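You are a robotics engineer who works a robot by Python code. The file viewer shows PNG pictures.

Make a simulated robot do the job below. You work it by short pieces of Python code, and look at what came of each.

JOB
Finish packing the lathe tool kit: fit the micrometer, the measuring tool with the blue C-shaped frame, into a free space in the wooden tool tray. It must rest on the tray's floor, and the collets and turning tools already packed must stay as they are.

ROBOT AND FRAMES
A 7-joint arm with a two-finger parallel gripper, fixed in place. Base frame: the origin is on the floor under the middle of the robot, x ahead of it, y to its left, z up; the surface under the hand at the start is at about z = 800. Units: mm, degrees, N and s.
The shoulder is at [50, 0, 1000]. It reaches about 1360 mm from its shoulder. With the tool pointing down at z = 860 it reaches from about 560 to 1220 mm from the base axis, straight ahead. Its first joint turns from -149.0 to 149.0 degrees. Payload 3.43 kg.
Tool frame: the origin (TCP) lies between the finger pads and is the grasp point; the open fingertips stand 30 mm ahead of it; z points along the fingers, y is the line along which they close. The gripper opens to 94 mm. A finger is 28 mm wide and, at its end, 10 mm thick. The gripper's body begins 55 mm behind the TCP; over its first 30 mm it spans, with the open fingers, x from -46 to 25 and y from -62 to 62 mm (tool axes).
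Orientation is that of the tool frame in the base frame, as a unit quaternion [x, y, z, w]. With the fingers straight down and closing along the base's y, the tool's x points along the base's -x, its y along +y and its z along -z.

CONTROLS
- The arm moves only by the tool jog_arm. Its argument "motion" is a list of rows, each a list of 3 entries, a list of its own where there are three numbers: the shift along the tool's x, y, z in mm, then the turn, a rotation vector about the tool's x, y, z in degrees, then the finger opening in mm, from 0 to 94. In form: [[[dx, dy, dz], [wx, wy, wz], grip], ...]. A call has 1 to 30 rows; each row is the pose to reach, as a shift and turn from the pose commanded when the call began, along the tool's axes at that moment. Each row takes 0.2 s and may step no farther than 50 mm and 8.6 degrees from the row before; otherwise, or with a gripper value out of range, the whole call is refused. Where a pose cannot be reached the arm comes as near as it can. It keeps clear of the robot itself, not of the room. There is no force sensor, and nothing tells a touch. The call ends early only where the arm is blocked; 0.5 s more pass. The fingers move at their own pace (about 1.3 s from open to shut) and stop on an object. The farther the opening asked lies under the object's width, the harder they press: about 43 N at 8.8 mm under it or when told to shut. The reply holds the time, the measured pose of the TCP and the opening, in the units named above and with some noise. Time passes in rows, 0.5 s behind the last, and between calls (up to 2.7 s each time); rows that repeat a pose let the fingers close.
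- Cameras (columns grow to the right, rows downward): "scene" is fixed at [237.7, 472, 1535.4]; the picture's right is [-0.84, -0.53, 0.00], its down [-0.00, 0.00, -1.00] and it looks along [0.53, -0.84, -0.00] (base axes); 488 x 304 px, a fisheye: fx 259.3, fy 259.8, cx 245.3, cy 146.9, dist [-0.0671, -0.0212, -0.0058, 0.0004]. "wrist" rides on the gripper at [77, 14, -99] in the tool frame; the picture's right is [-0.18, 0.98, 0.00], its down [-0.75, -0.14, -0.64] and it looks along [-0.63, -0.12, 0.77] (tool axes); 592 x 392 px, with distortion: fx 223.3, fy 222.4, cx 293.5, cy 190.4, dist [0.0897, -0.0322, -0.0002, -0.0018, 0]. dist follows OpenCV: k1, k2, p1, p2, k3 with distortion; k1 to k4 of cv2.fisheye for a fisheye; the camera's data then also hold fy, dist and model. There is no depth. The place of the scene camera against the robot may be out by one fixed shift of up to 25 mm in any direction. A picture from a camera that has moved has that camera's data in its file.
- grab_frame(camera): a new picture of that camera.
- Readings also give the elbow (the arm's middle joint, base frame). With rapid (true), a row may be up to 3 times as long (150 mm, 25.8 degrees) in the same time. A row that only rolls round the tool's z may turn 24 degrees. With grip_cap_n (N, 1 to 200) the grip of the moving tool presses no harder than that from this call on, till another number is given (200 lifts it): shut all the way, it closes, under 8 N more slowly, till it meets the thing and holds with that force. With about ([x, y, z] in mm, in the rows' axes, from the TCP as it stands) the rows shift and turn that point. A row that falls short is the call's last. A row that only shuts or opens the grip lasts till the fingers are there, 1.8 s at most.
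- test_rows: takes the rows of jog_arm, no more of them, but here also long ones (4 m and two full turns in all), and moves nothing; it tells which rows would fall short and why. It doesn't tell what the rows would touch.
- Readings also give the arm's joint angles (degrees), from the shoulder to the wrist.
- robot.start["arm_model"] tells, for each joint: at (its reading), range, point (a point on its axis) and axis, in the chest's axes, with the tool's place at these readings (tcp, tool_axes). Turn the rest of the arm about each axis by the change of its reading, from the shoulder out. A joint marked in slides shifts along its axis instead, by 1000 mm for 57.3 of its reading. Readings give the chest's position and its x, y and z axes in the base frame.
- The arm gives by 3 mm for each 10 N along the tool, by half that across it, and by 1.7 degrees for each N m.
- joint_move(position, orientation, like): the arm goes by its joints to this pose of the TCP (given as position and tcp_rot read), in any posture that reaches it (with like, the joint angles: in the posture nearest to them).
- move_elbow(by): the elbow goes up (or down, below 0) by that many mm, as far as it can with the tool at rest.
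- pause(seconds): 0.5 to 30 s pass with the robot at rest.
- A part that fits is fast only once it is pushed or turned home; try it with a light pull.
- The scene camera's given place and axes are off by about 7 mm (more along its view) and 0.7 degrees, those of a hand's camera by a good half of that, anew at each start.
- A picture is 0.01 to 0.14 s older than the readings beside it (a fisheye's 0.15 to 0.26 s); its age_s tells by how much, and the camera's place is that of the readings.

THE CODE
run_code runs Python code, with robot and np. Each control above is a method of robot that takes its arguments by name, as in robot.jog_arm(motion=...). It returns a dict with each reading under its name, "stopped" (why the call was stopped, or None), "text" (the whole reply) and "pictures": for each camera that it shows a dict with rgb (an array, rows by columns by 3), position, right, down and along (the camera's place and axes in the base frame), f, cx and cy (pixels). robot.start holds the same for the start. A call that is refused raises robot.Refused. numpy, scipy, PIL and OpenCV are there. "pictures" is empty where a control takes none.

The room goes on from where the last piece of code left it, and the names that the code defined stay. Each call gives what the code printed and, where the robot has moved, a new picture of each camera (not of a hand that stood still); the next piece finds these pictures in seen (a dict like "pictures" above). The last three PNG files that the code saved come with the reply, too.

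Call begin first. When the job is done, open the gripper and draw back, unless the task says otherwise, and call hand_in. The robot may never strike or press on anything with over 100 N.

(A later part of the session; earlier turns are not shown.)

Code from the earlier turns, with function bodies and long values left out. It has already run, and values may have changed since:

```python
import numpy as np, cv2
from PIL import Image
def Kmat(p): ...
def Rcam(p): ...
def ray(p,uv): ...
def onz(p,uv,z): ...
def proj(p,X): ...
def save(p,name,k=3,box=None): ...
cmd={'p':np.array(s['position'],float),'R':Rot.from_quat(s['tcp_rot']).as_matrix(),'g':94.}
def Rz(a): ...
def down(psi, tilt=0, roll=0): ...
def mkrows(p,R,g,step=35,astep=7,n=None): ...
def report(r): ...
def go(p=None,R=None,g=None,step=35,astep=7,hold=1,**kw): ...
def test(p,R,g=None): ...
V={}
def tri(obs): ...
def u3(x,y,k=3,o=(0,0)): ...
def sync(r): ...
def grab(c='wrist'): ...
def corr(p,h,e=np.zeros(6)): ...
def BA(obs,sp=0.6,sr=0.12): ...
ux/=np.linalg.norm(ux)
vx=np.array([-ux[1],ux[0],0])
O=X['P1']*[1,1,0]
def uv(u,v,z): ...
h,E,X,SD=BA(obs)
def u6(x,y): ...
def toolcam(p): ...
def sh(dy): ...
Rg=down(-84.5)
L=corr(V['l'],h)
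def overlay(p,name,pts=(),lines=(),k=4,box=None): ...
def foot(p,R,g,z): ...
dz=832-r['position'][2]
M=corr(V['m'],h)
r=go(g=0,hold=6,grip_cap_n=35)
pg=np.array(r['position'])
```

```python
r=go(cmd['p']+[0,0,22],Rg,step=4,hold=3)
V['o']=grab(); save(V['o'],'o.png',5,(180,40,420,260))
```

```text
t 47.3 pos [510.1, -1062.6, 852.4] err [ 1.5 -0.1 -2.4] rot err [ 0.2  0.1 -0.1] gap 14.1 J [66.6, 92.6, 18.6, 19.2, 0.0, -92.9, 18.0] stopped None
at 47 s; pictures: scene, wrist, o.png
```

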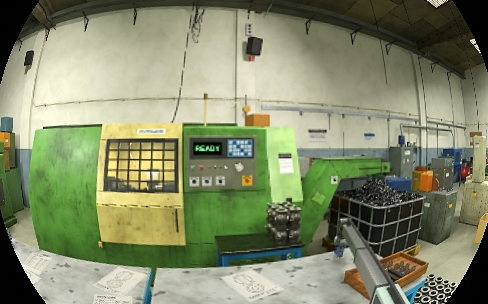

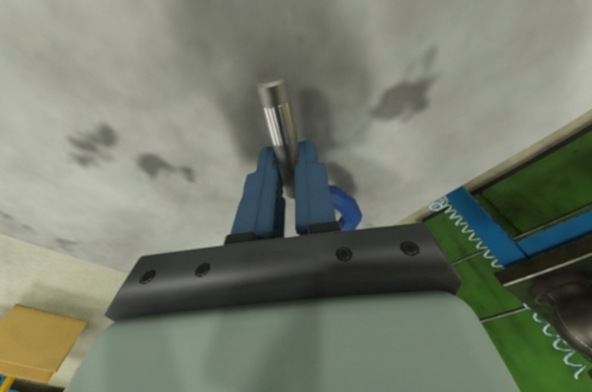

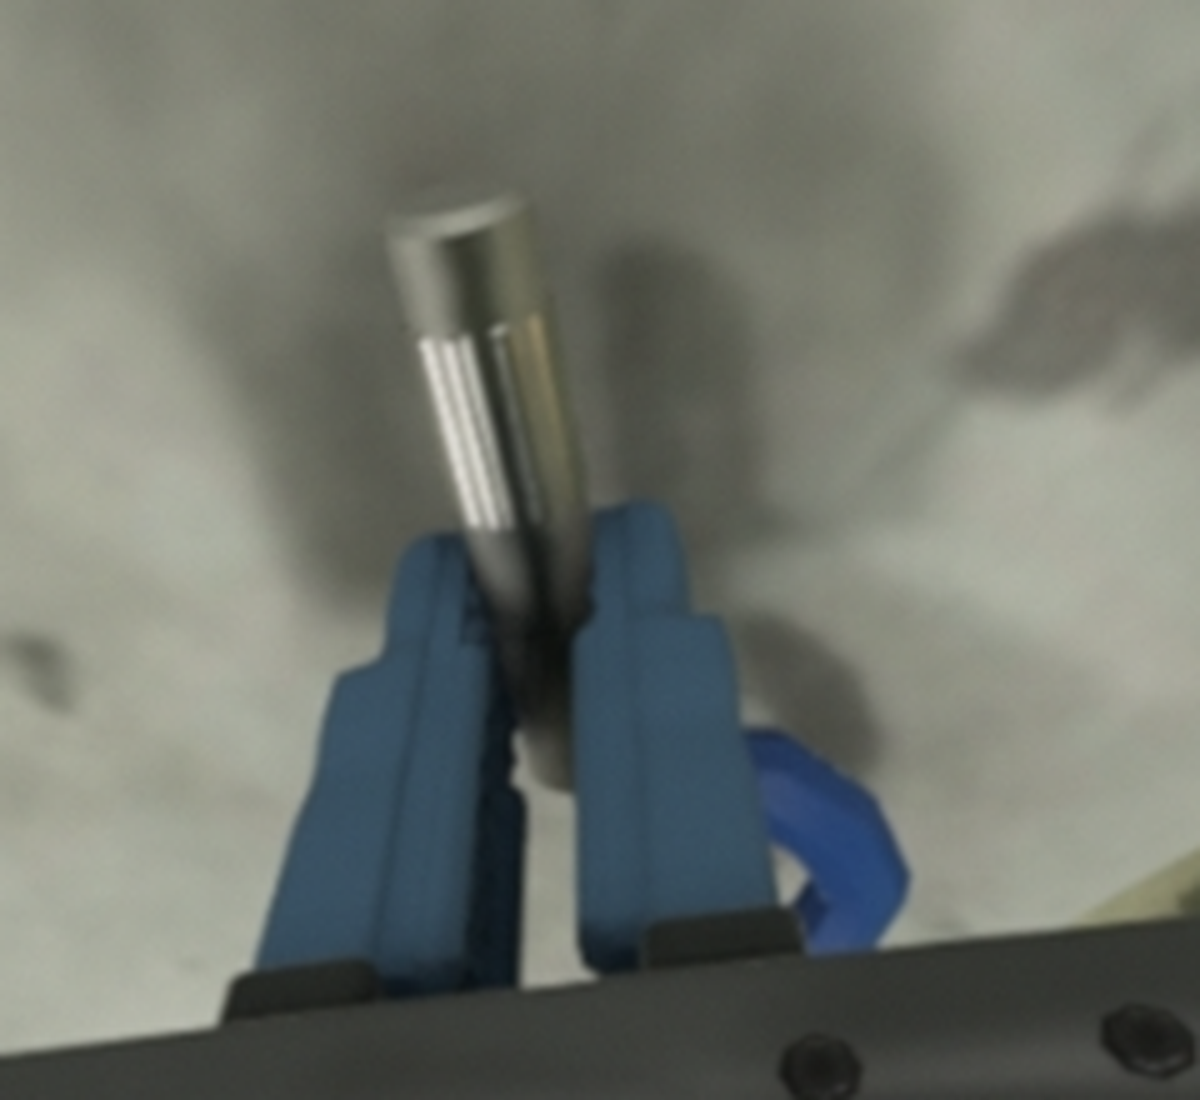

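```python
Rp=down(-45.2)
r=go([505,-1055,965],Rg,step=20,hold=1)
r=go(uv(399,158,965),Rp,step=25,hold=3)
V['p']=grab(); P=corr(V['p'],h)
Rgm=V['n']['tcpR']
outl=np.array([[496.7,-1012.2],[510.5,-1011.1],[517.5,-1082.6],[538,-1083.7],[560.2,-1114.9],[541.8,-1146.7],[514.9,-1148],[504.8,-1087],[496.7,-1012.2]])
outl_t=(np.c_[outl,np.full(len(outl),807)]-pg)@Rgm
print(outl_t)
def show(k,name):
    p=V[k];Pc=corr(p,h);o=outl_t@p['tcpR'].T+p['tcp'];o[:,2]=848
    print('outline uv',np.round(np.c_[(o-O)@ux,(o-O)@vx]).tolist())
    overlay(Pc,name,[X[n] for n in X if n[0] in'cFP' and n not in('P1','P2','F2')],foot(p['tcp'],p['tcpR'],30,842)+[o],k=3)
show('p','p.png')
```

```text
t 49.1 pos [505.9, -1055.8, 964.3] err [ 0.9 -0.8 -0.7] rot err [ 0.2  0.1 -0.1] gap 14.1 J [66.6, 98.1, 18.7, 19.2, 0.0, -98.5, 17.9] stopped None
t 53.6 pos [43.8, -967.1, 962.9] err [-0.   1.1 -2.1] rot err [ 0.2  0.3 -0.2] gap 14.1 J [90.3, 99.6, 13.5, 14.0, -0.2, -99.8, -45.0] stopped None
[[ 50.5  -7.7  24.8]
 [ 50.3   6.1  24.8]
 [-21.5   6.3  24.7]
 [-24.6  26.6  24.6]
 [-57.7  45.8  24.6]
 [-87.6  24.5  24.5]
 [-86.4  -2.4  24.6]
 [-24.7  -6.7  24.7]
 [ 50.5  -7.7  24.8]]
outline uv [[406.0, 107.0], [392.0, 107.0], [392.0, 179.0], [372.0, 182.0], [353.0, 215.0], [374.0, 245.0], [401.0, 243.0], [405.0, 182.0], [406.0, 107.0]]
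at 54 s; pictures: scene, wrist, p.png
```

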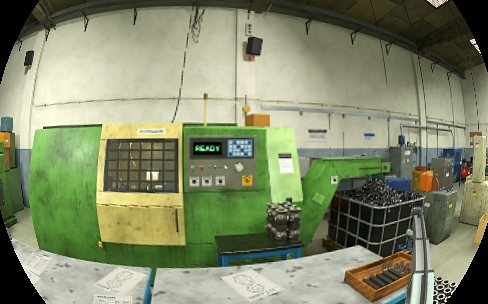

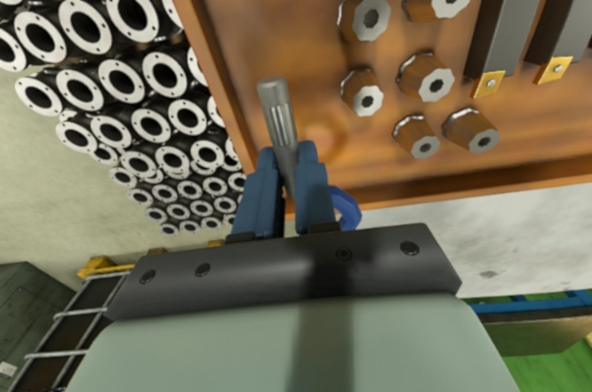

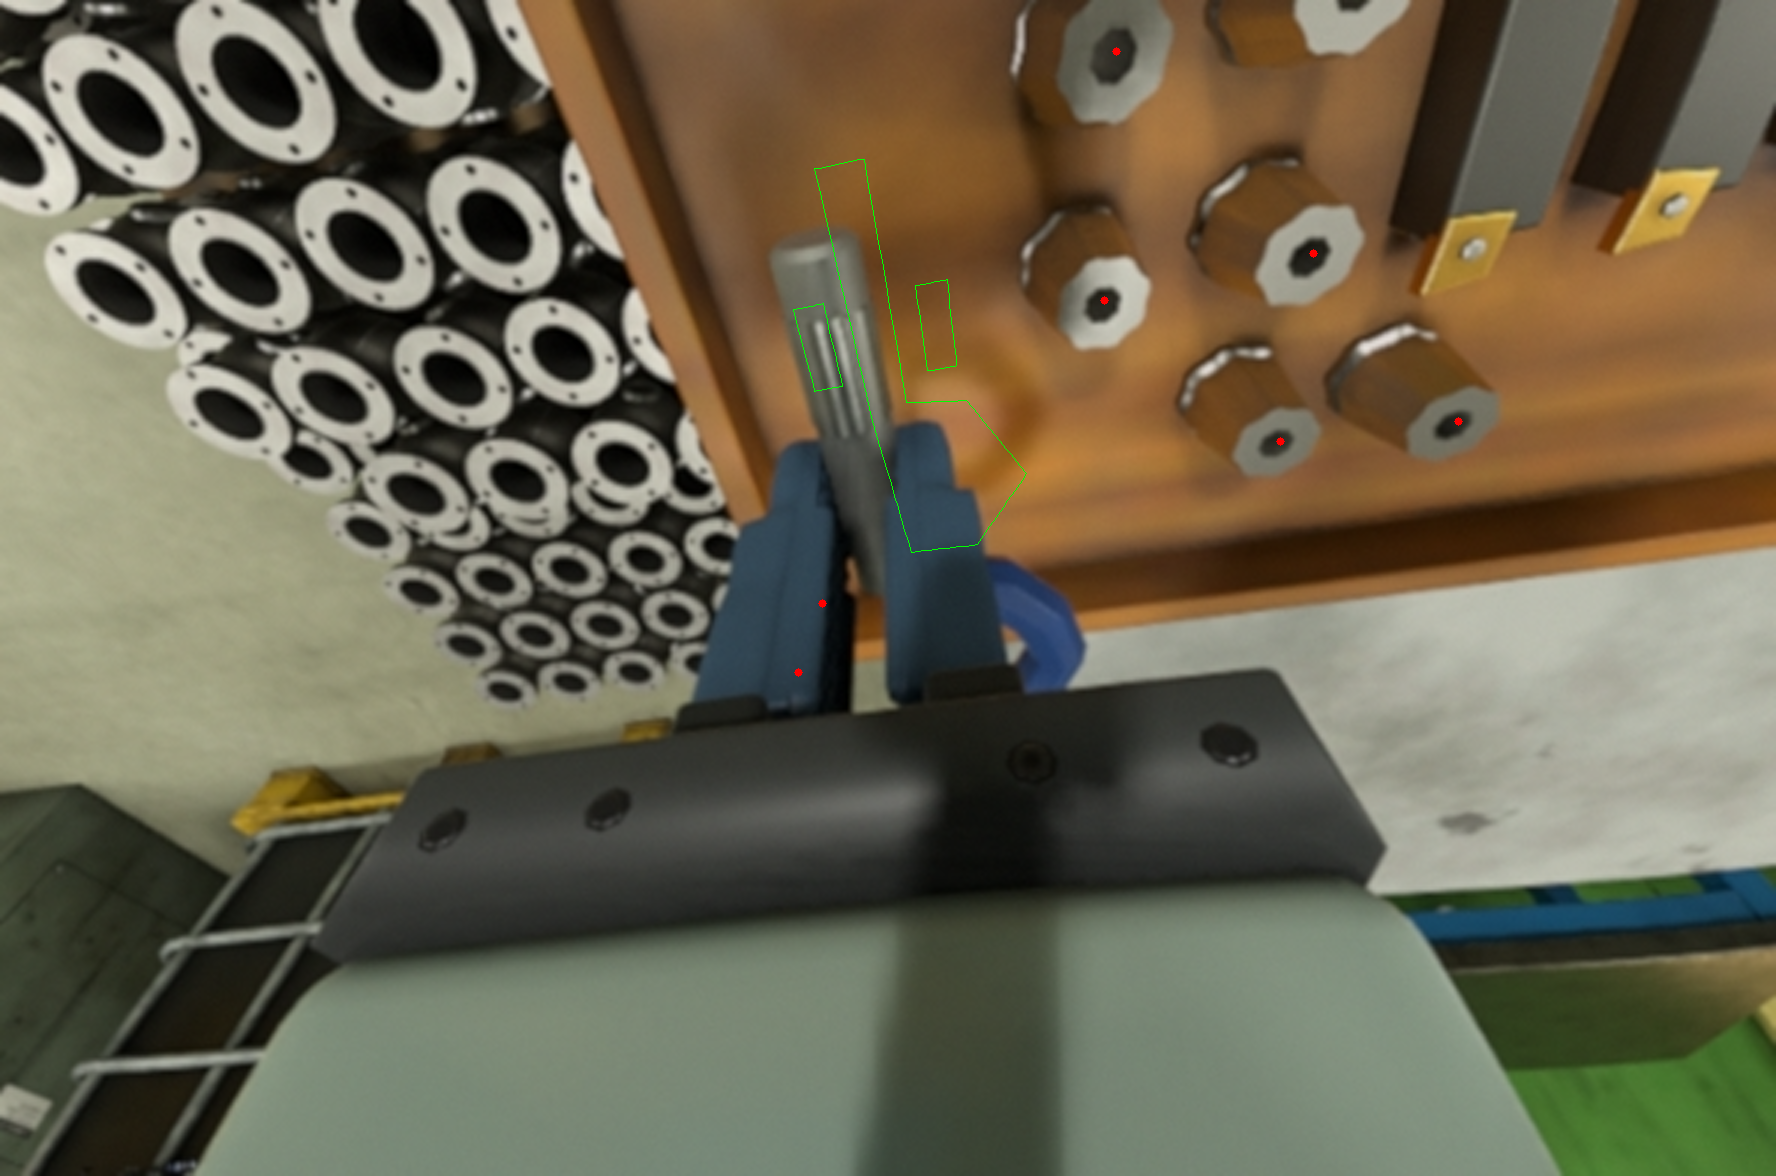

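```python
r=go(uv(399,157,915),Rp,step=12,hold=2)
V['q']=grab(); show('q','q.png')
r=go(uv(399,157,886),Rp,step=6,hold=3)
V['r']=grab(); save(V['r'],'r.png',3)
```

```text
t 55.2 pos [43.5, -967.2, 913.9] err [ 0.4  0.3 -1.1] rot err [ 0.2  0.3 -0.2] gap 14.1 J [90.3, 96.7, 13.4, 13.8, -0.2, -96.9, -45.0] stopped None
outline uv [[406.0, 106.0], [392.0, 107.0], [392.0, 178.0], [372.0, 181.0], [353.0, 215.0], [374.0, 245.0], [401.0, 243.0], [405.0, 182.0], [406.0, 106.0]]
t 56.9 pos [43.4, -966.4, 884.8] err [ 0.3  1.1 -1.2] rot err [ 0.2  0.3 -0.2] gap 14.1 J [90.3, 95.0, 13.3, 13.7, -0.2, -95.2, -45.0] stopped None
at 57 s; pictures: scene, wrist, q.png, r.png
```

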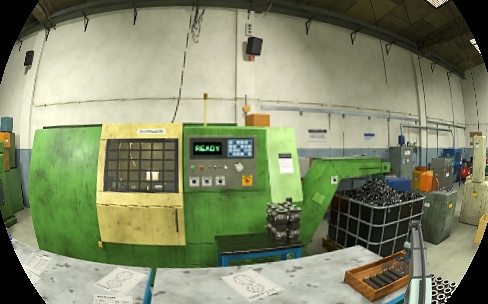

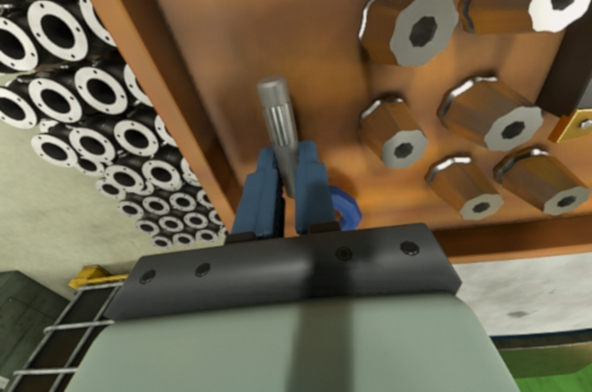

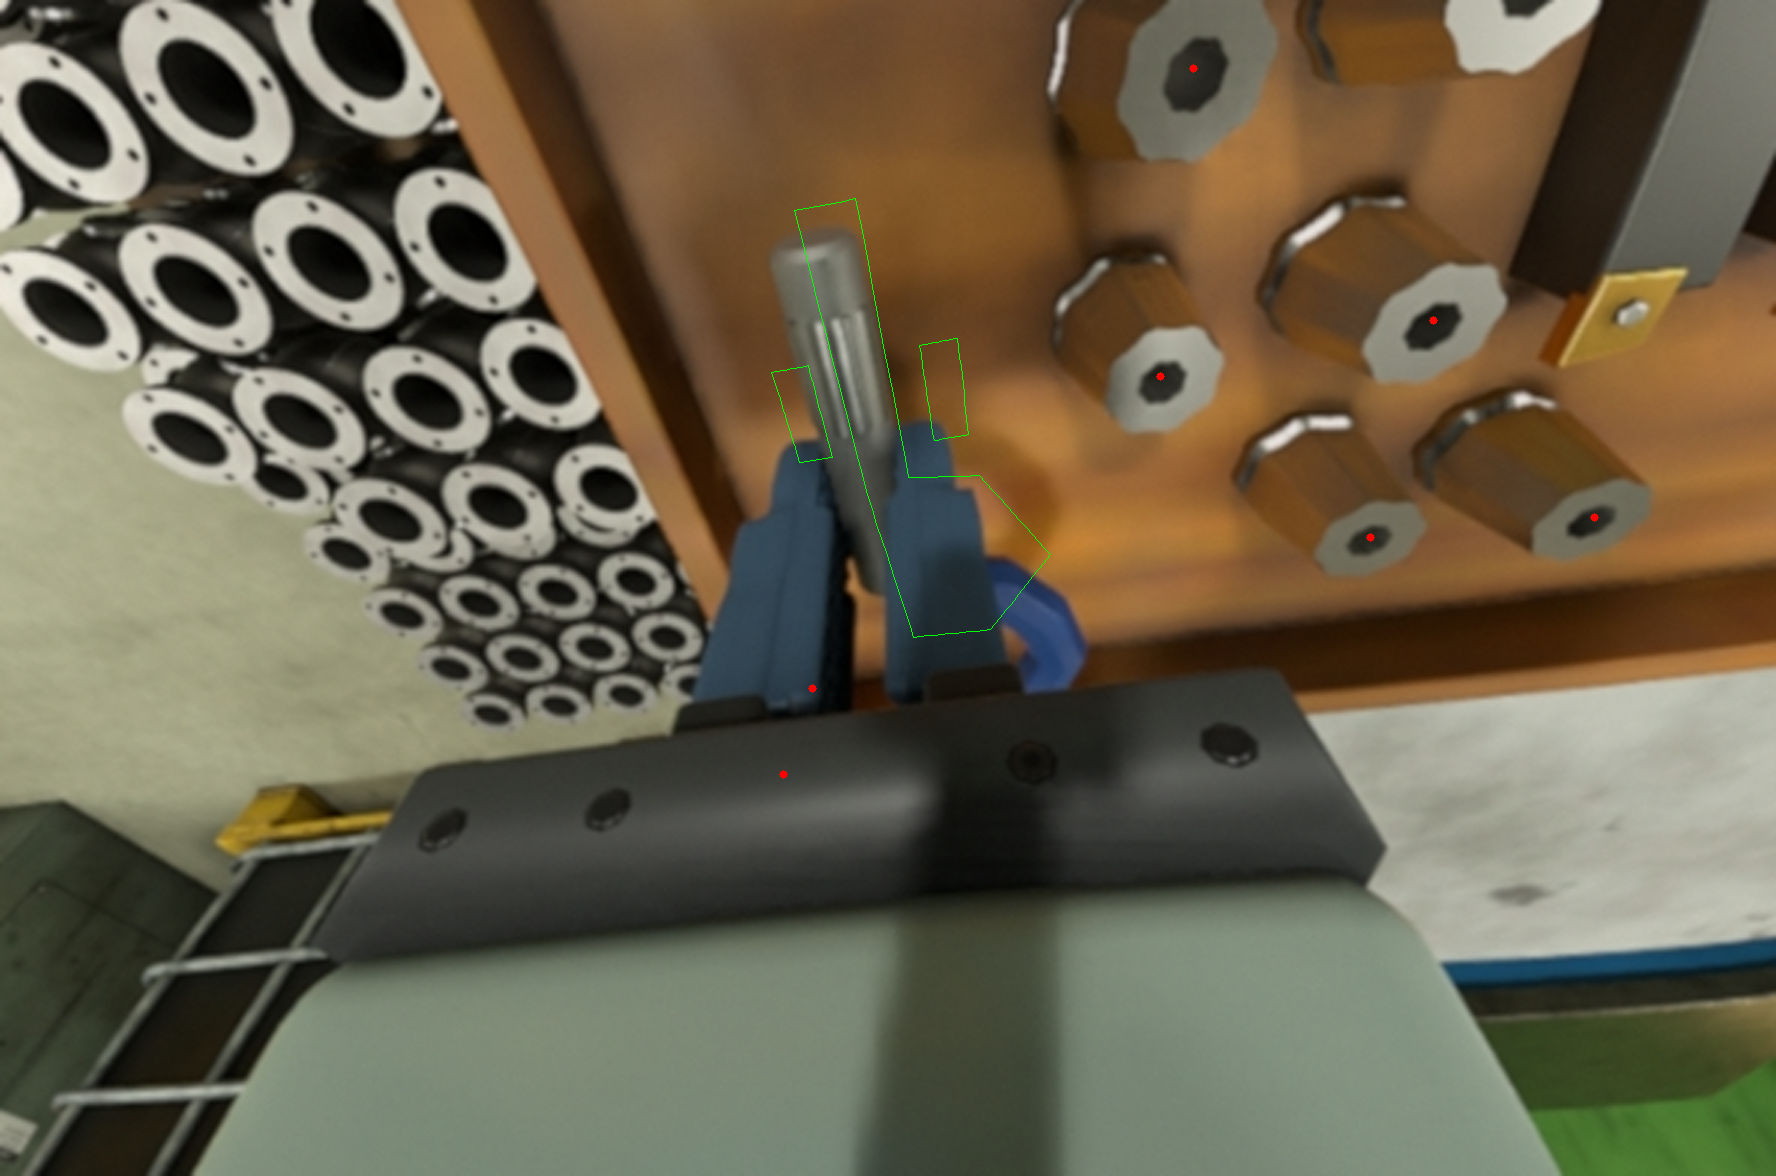

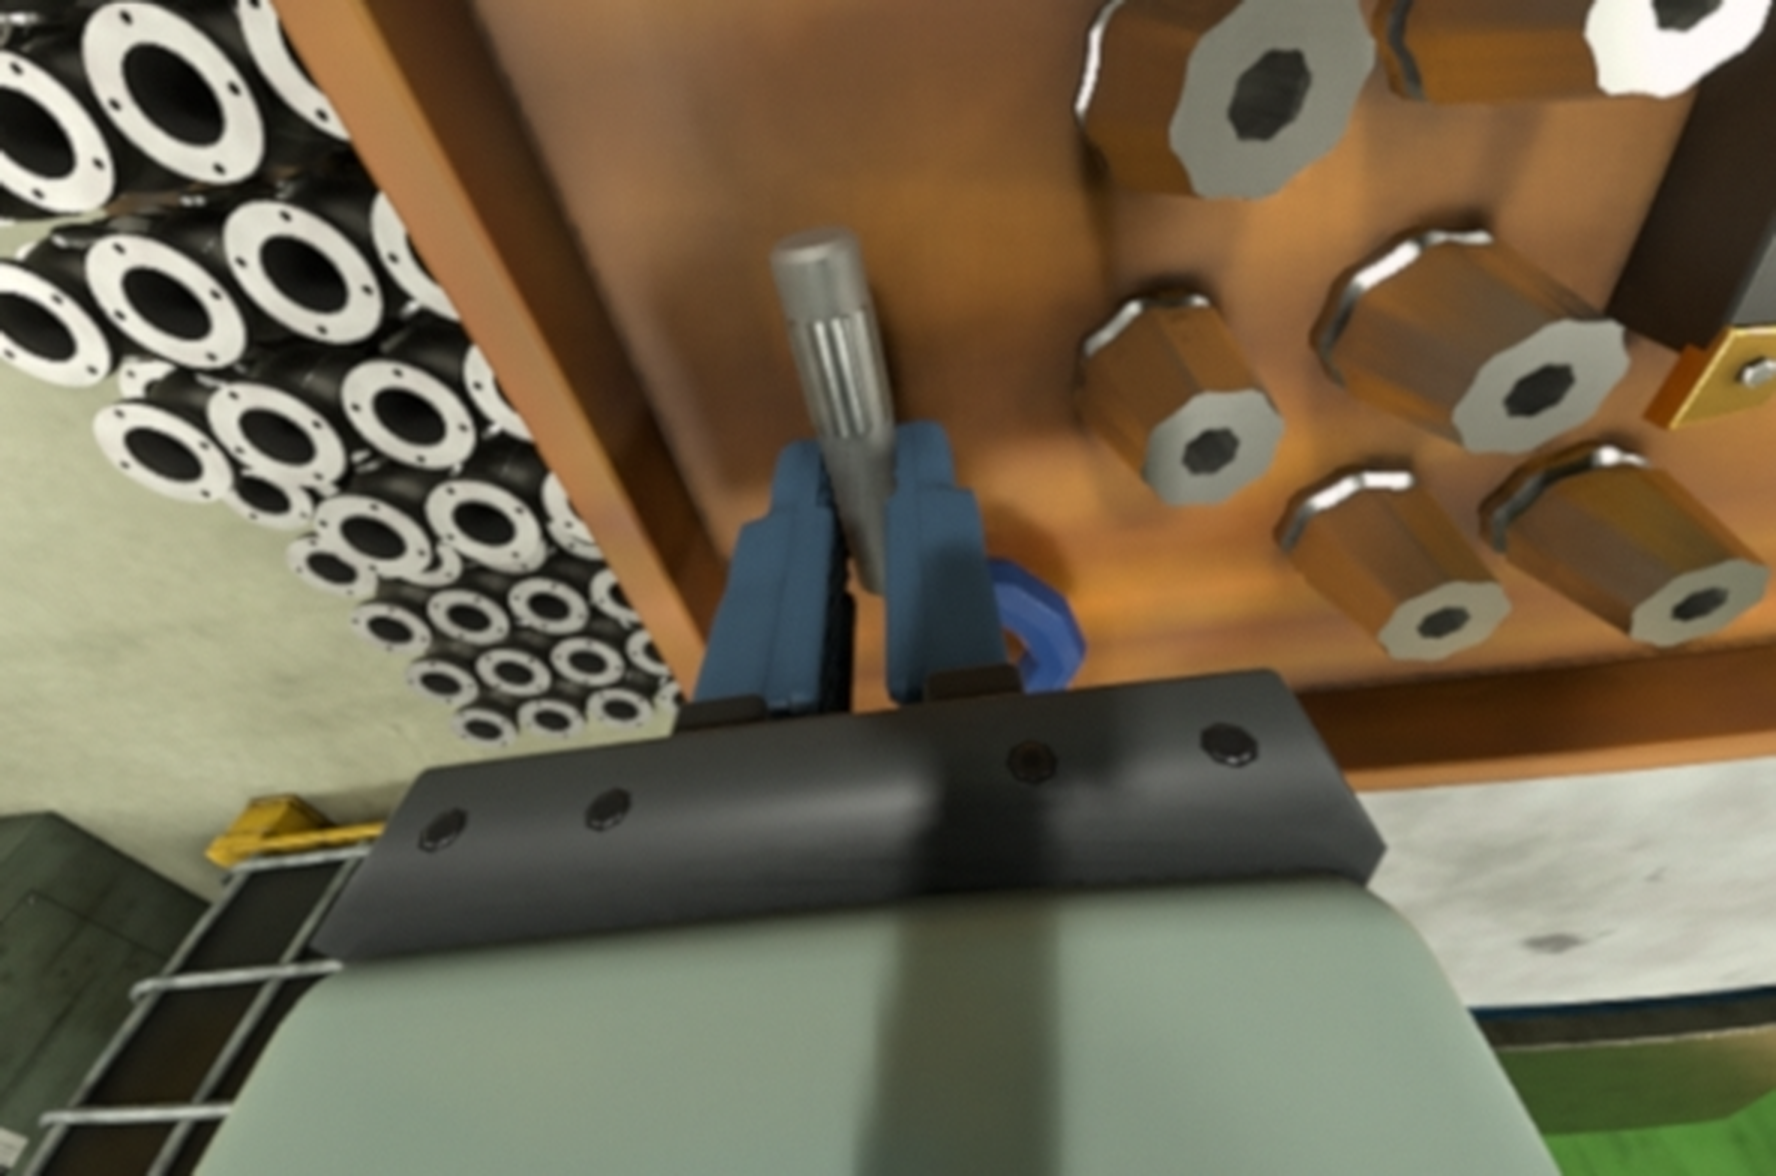

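```python
def gray(p): return cv2.cvtColor(p['rgb'],cv2.COLOR_RGB2GRAY)
pts=np.array([u3(1210,451),u3(1540,389),u3(1443,621),u3(1268,94),u3(818,245),u3(1075,645)],np.float32)
def track(a,b,pts):
    q,st,er=cv2.calcOpticalFlowPyrLK(gray(a),gray(b),pts.reshape(-1,1,2),None,winSize=(15,15),maxLevel=2)
    return q.reshape(-1,2)
prev=V['r'];cur=pts.copy();log=[]
def stepz(z):
    global prev,cur
    r=go(uv(399,157,z),Rp,step=1,hold=3);p=grab();q=track(prev,p,cur);print('   moved px',np.round(np.linalg.norm(q-cur,axis=1),2).tolist());prev=p;cur=q;log.append(p)
for z in(882,880,878,876,874): stepz(z)
save(prev,'s.png',5,(180,40,440,260))
```

```text
t 58.4 pos [44.4, -966.5, 880.5] err [ 1.3  1.  -1.5] rot err [ 0.2  0.3 -0.2] gap 14.1 J [90.3, 94.8, 13.2, 13.7, -0.2, -95.0, -45.0] stopped None
   moved px [5.570000171661377, 8.75, 6.96999979019165, 5.03000020980835, 0.4000000059604645, 2.5399999618530273]
t 59.5 pos [44.8, -967.2, 878.5] err [ 1.7  0.3 -1.5] rot err [ 0.2  0.3 -0.2] gap 14.1 J [90.3, 94.6, 13.3, 13.7, -0.2, -94.8, -45.0] stopped None
   moved px [2.7699999809265137, 5.989999771118164, 4.059999942779541, 4.03000020980835, 0.20000000298023224, 1.0700000524520874]
t 60.6 pos [44.1, -966.8, 877.4] err [ 1.   0.7 -0.6] rot err [ 0.2  0.3 -0.2] gap 14.1 J [90.3, 94.5, 13.3, 13.7, -0.2, -94.7, -45.0] stopped None
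   moved px [2.009999990463257, 2.5999999046325684, 2.3399999141693115, 3.5899999141693115, 0.38999998569488525, 2.700000047683716]
t 61.7 pos [44.4, -967.4, 876.4] err [1.3 0.1 0.4] rot err [ 0.2  0.3 -0.2] gap 14.1 J [90.3, 94.4, 13.3, 13.7, -0.2, -94.6, -45.0] stopped None
   moved px [2.890000104904175, 4.980000019073486, 3.609999895095825, 2.819999933242798, 0.3400000035762787, 0.7099999785423279]
t 62.8 pos [44.1, -966.0, 872.6] err [ 1.   1.5 -1.4] rot err [ 0.2  0.3 -0.2] gap 14.1 J [90.3, 94.3, 13.3, 13.7, -0.2, -94.5, -45.0] stopped None
   moved px [3.3399999141693115, 5.25, 4.099999904632568, 3.2699999809265137, 0.1899999976158142, 0.27000001072883606]
at 63 s; pictures: scene, wrist, s.png
```

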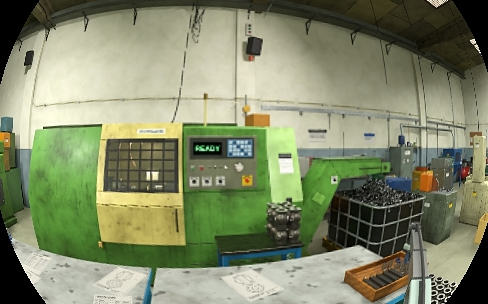

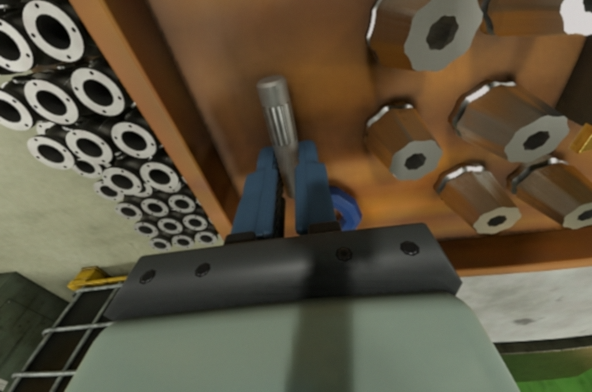

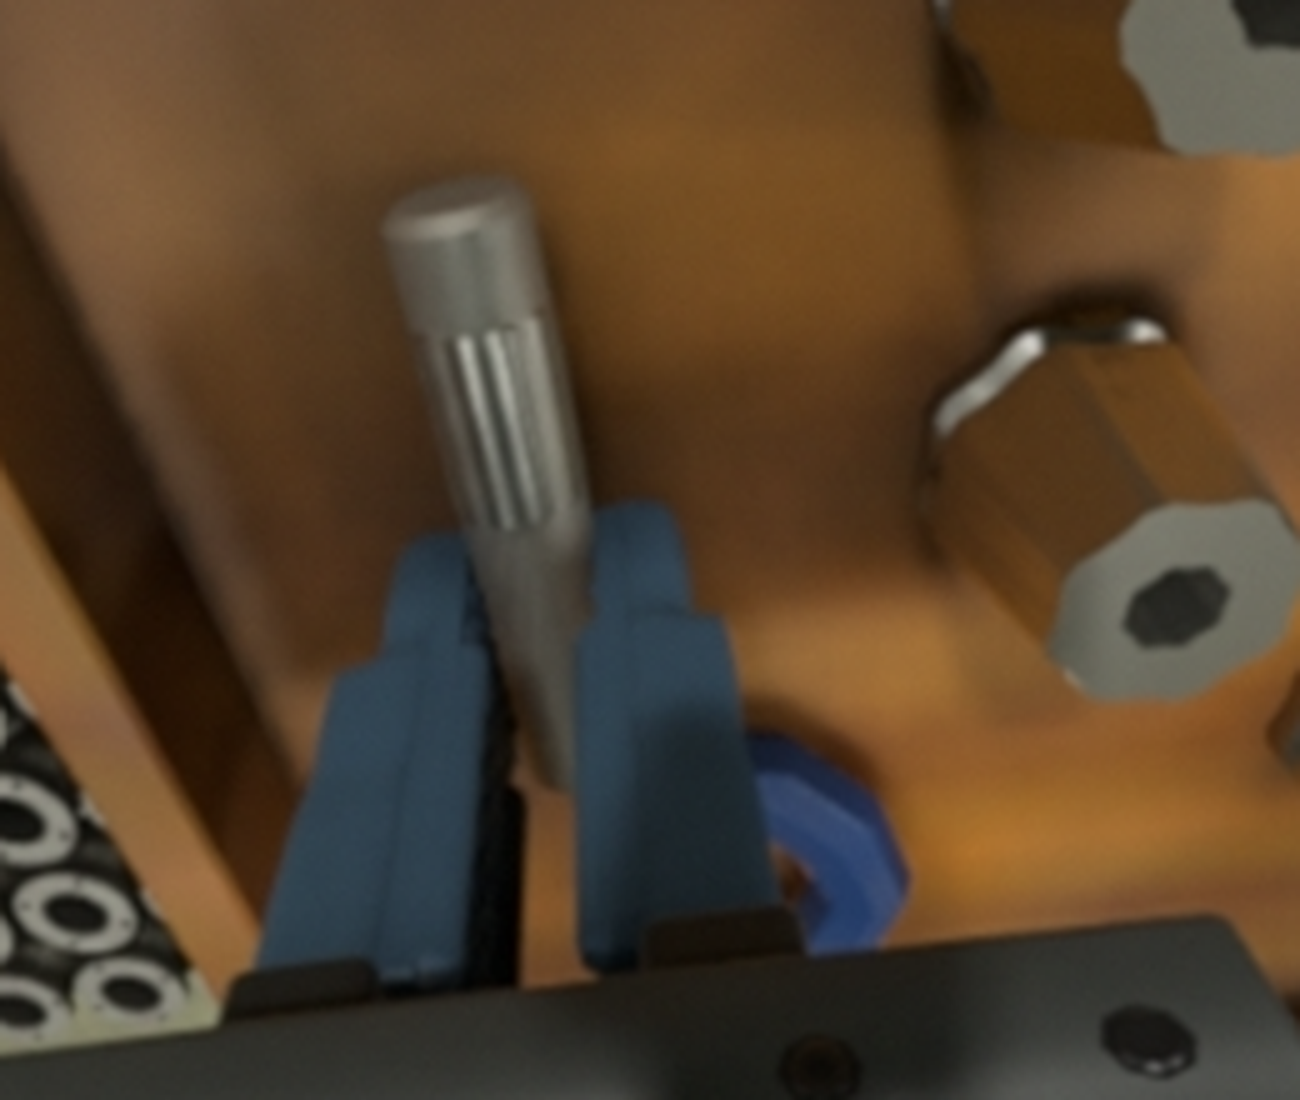

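```python
for z in(872.5,871): stepz(z)
save(prev,'s.png',5,(180,40,440,260))
```

```text
t 63.9 pos [44.1, -968.0, 872.1] err [ 1.  -0.5 -0.4] rot err [ 0.  -0.  -0.2] gap 14.1 J [90.4, 94.2, 13.2, 13.7, -0.1, -94.3, -45.0] stopped None
   moved px [1.7200000286102295, 2.2899999618530273, 1.649999976158142, 2.2200000286102295, 0.14000000059604645, 0.28999999165534973]
t 65.0 pos [44.0, -968.0, 872.1] err [ 0.9 -0.5  1.1] rot err [-0.  -0.1 -0.2] gap 14.1 J [90.4, 94.2, 13.2, 13.7, 0.0, -94.3, -45.0] stopped None
   moved px [0.18000000715255737, 0.2199999988079071, 0.07999999821186066, 0.30000001192092896, 0.07000000029802322, 0.11999999731779099]
at 65 s; pictures: scene, wrist, s.png
```

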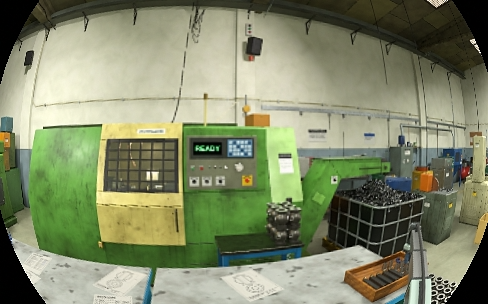

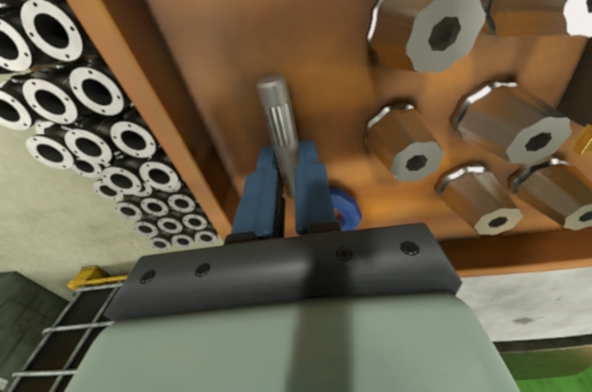

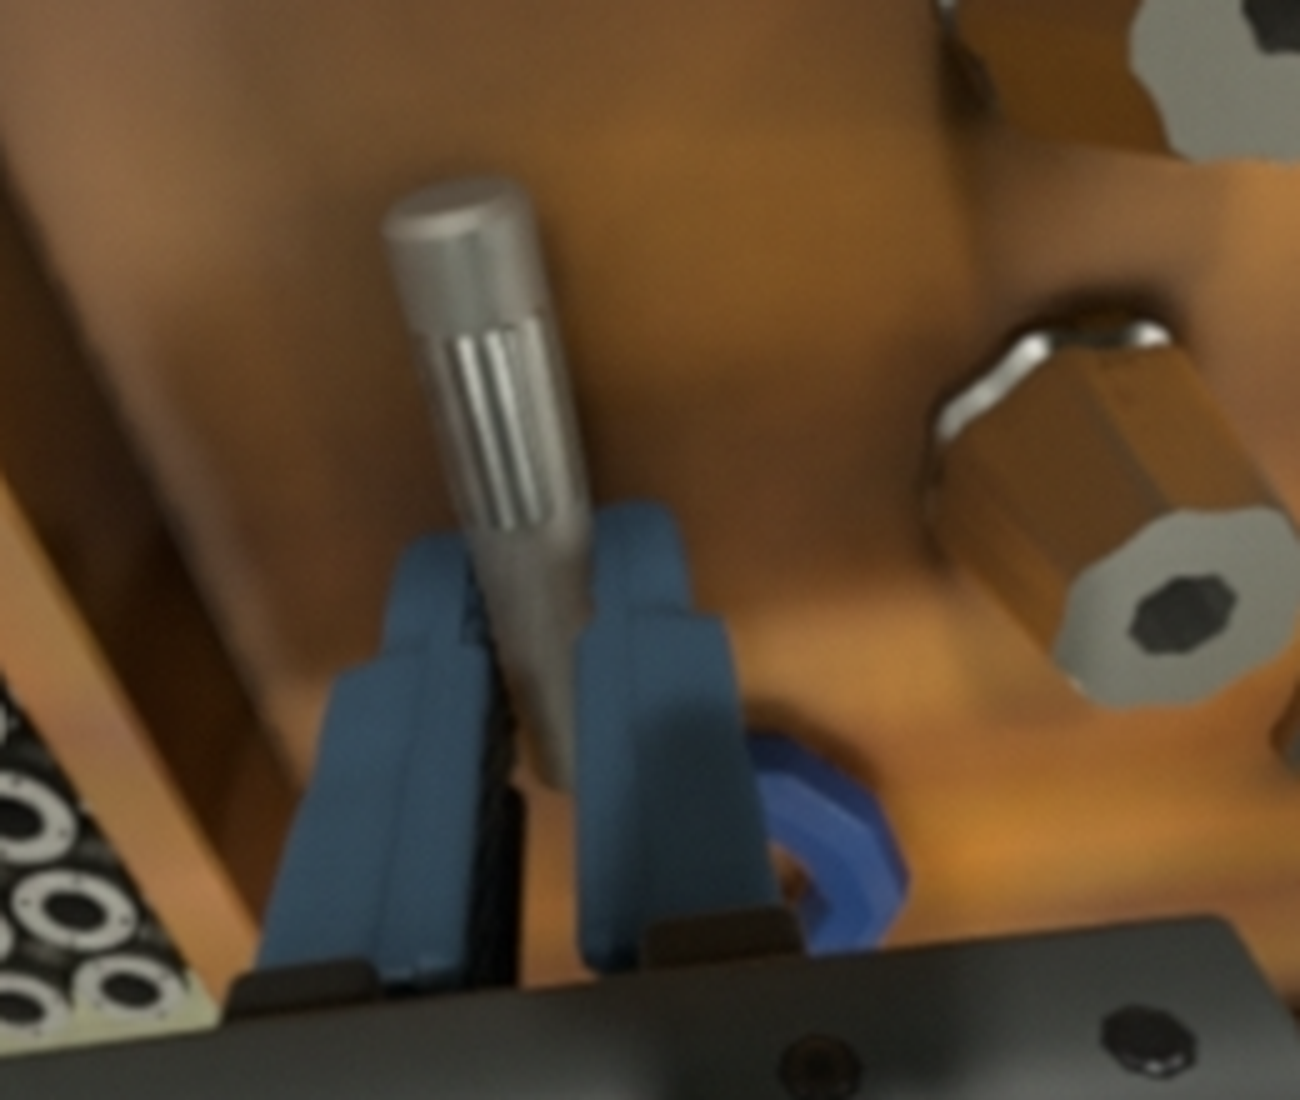

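```python
r=go(uv(399,157,872.6),Rp,step=1,hold=2)
r=go(g=18,hold=3)
r=go(g=28,hold=4)
V['t']=grab(); save(V['t'],'t.png',5,(180,40,440,260))
```

```text
t 65.9 pos [44.1, -968.0, 872.1] err [ 1.  -0.5 -0.5] rot err [ 0.  -0.  -0.2] gap 14.1 J [90.4, 94.2, 13.2, 13.7, 0.0, -94.3, -45.0] stopped None
t 66.9 pos [44.5, -966.8, 871.9] err [ 1.4  0.7 -0.7] rot err [ 0.  -0.  -0.2] gap 18.3 J [90.3, 94.2, 13.2, 13.7, 0.0, -94.3, -45.0] stopped None
t 68.3 pos [44.5, -966.8, 871.9] err [ 1.4  0.7 -0.7] rot err [ 0.  -0.  -0.2] gap 28.6 J [90.3, 94.2, 13.2, 13.7, 0.0, -94.3, -45.0] stopped None
at 68 s; pictures: scene, wrist, t.png
```

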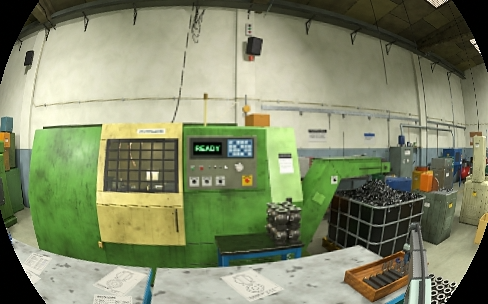

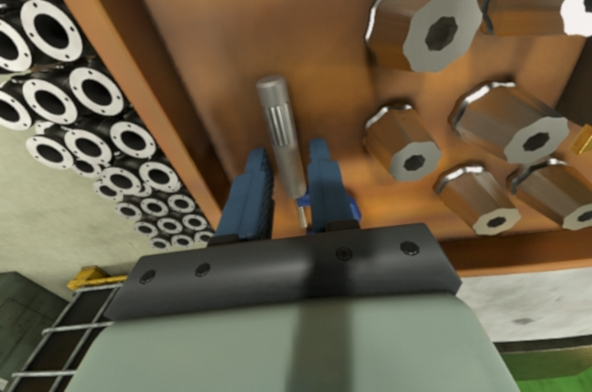

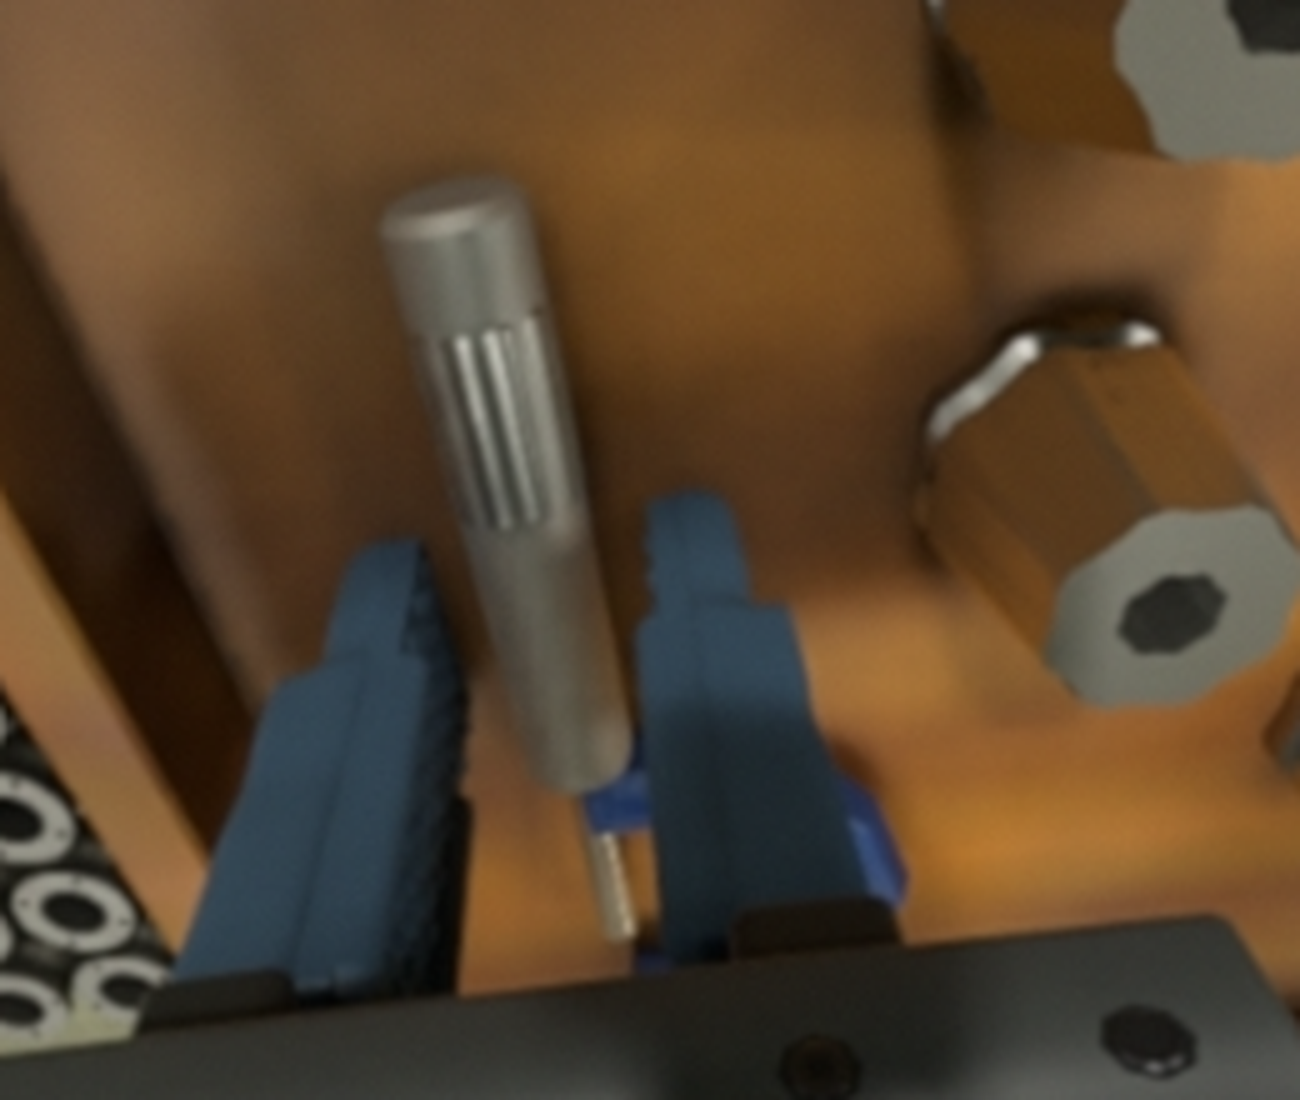

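```python
r=go(uv(399,157,900),Rp,step=6,hold=0)
r=go(uv(399,157,980),Rp,step=20,hold=0)
r=go([44,-967,1000],down(-45),g=94,hold=6)
V['u']=grab(); save(V['u'],'u.png',3)
r=go([167,-800,1120],down(-45),hold=3)
V['w']=grab()
overlay(corr(V['w'],h),'w.png',[X[n] for n in X if n[0] in'cFPi' and n!='i5'],k=3)
U=corr(V['u'],h)
```

```text
t 69.6 pos [43.8, -967.0, 900.2] err [0.7 0.5 0.2] rot err [ 0.  -0.  -0.2] gap 28.6 J [90.3, 95.9, 13.3, 13.7, 0.0, -96.0, -45.0] stopped None
t 70.9 pos [44.3, -964.1, 980.3] err [1.2 3.4 0.3] rot err [ 0.  -0.  -0.2] gap 28.6 J [90.3, 100.5, 13.6, 14.0, 0.0, -100.6, -45.0] stopped None
t 72.3 pos [45.3, -965.8, 998.2] err [ 1.3  1.2 -1.8] rot err [ 0.   0.1 -0.3] gap 94.1 J [90.3, 101.7, 13.7, 14.1, -0.1, -101.7, -45.1] stopped None
t 74.4 pos [168.5, -800.1, 1119.3] err [ 1.5 -0.1 -0.7] rot err [ 0.   0.1 -0.3] gap 94.1 J [81.7, 111.5, 10.4, 10.8, -0.1, -111.6, -36.4] stopped None
at 74 s; pictures: scene, wrist, u.png, w.png
```

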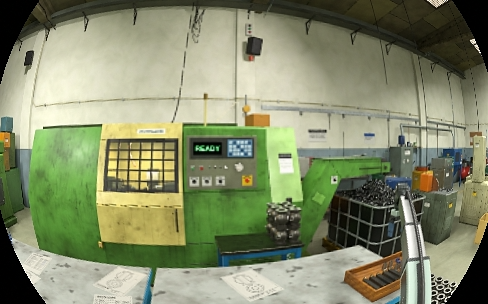

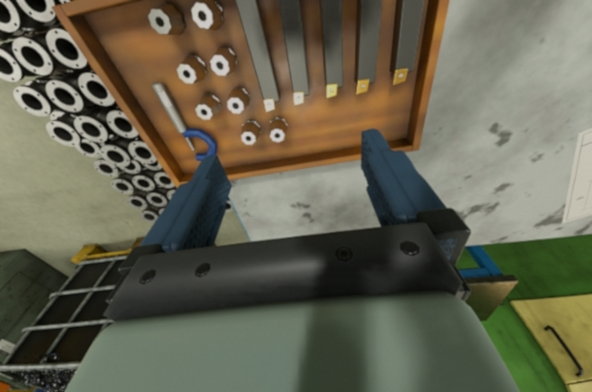

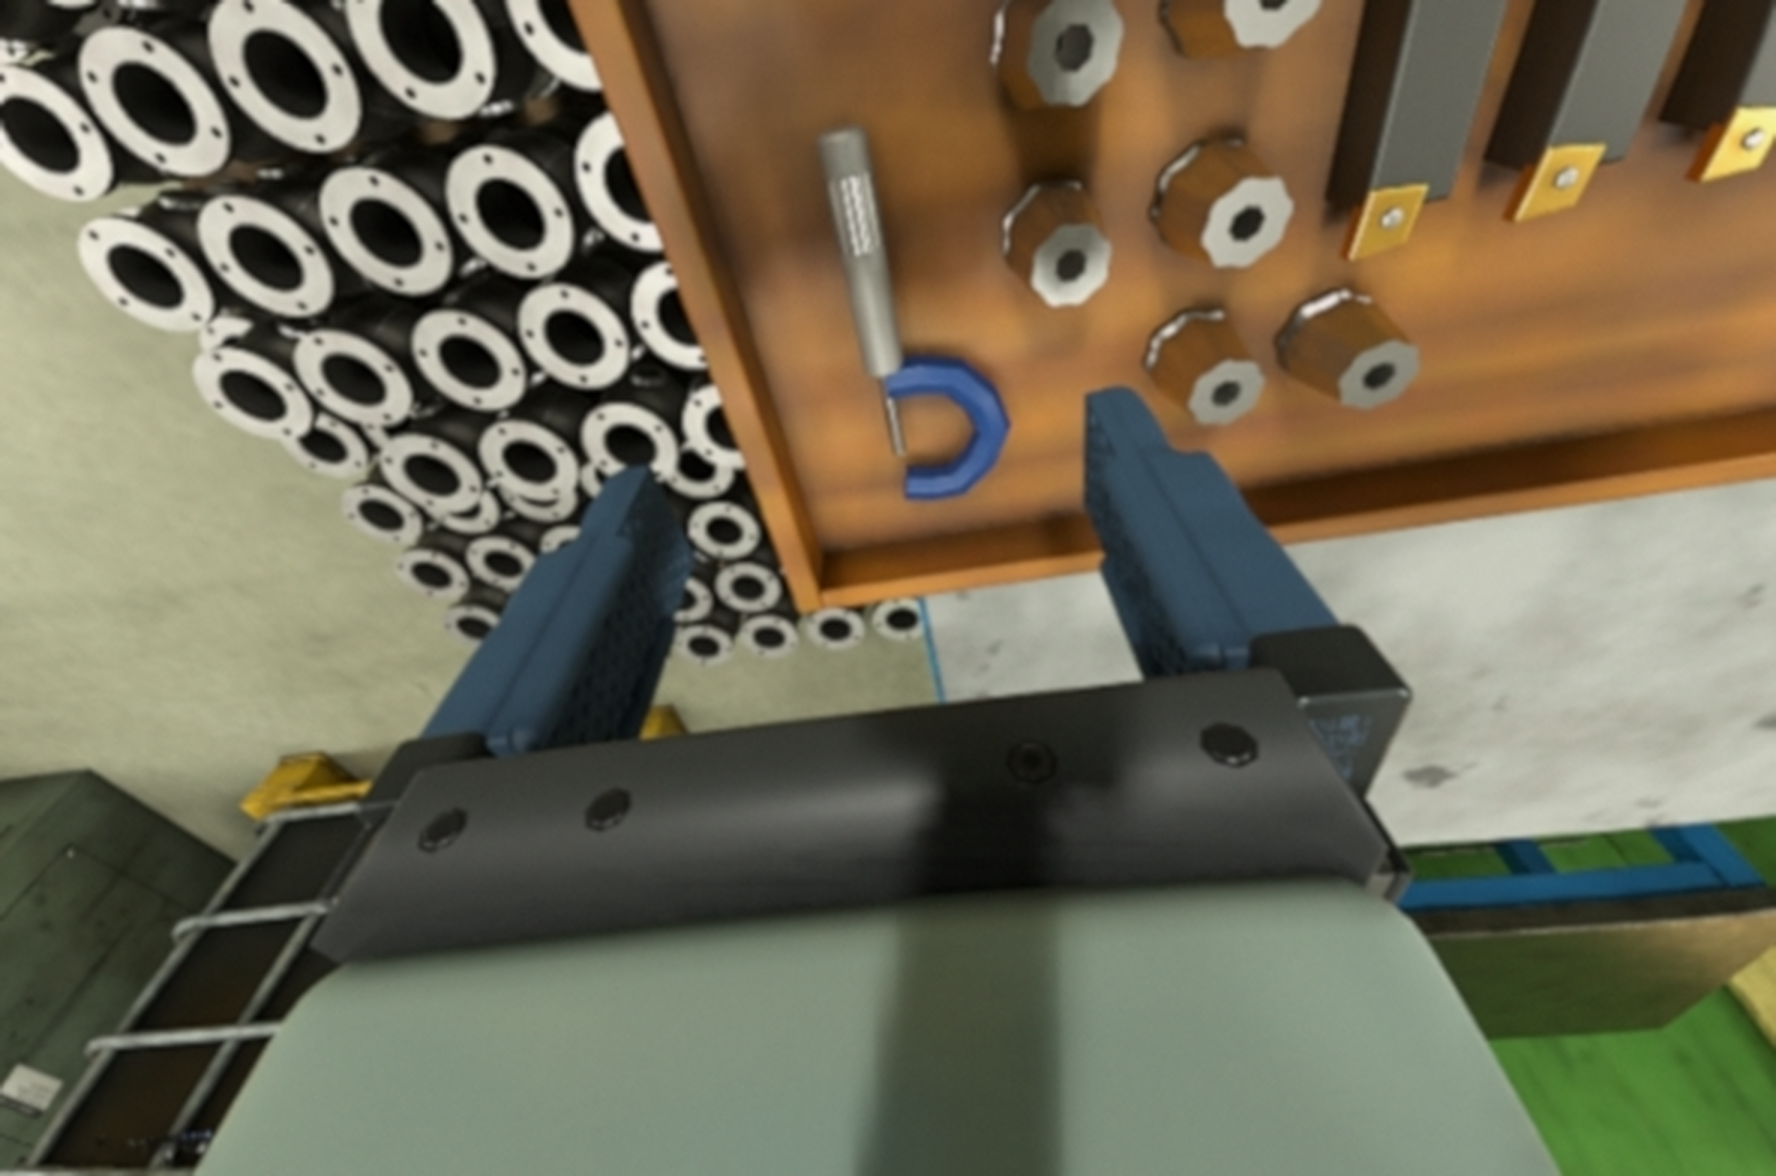

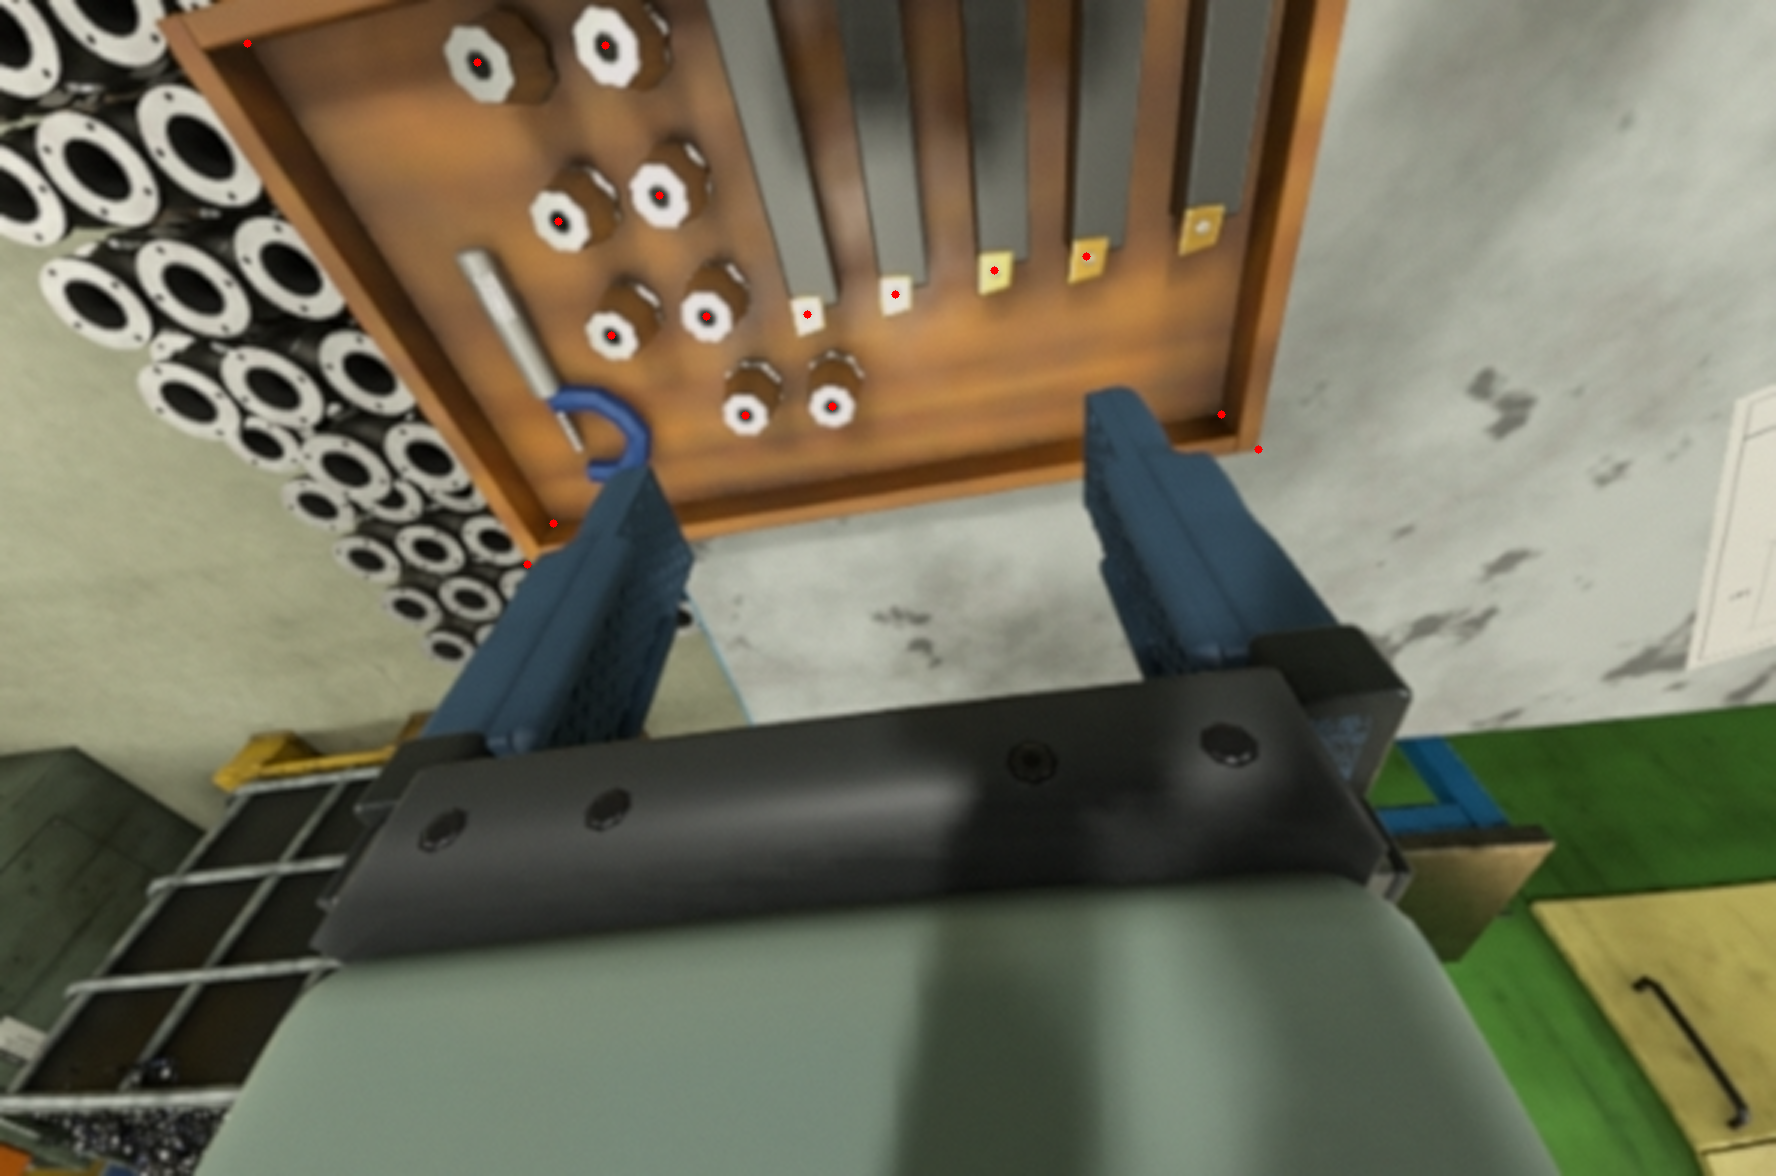

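Request:
hand_in()

```text
Handed in.
```

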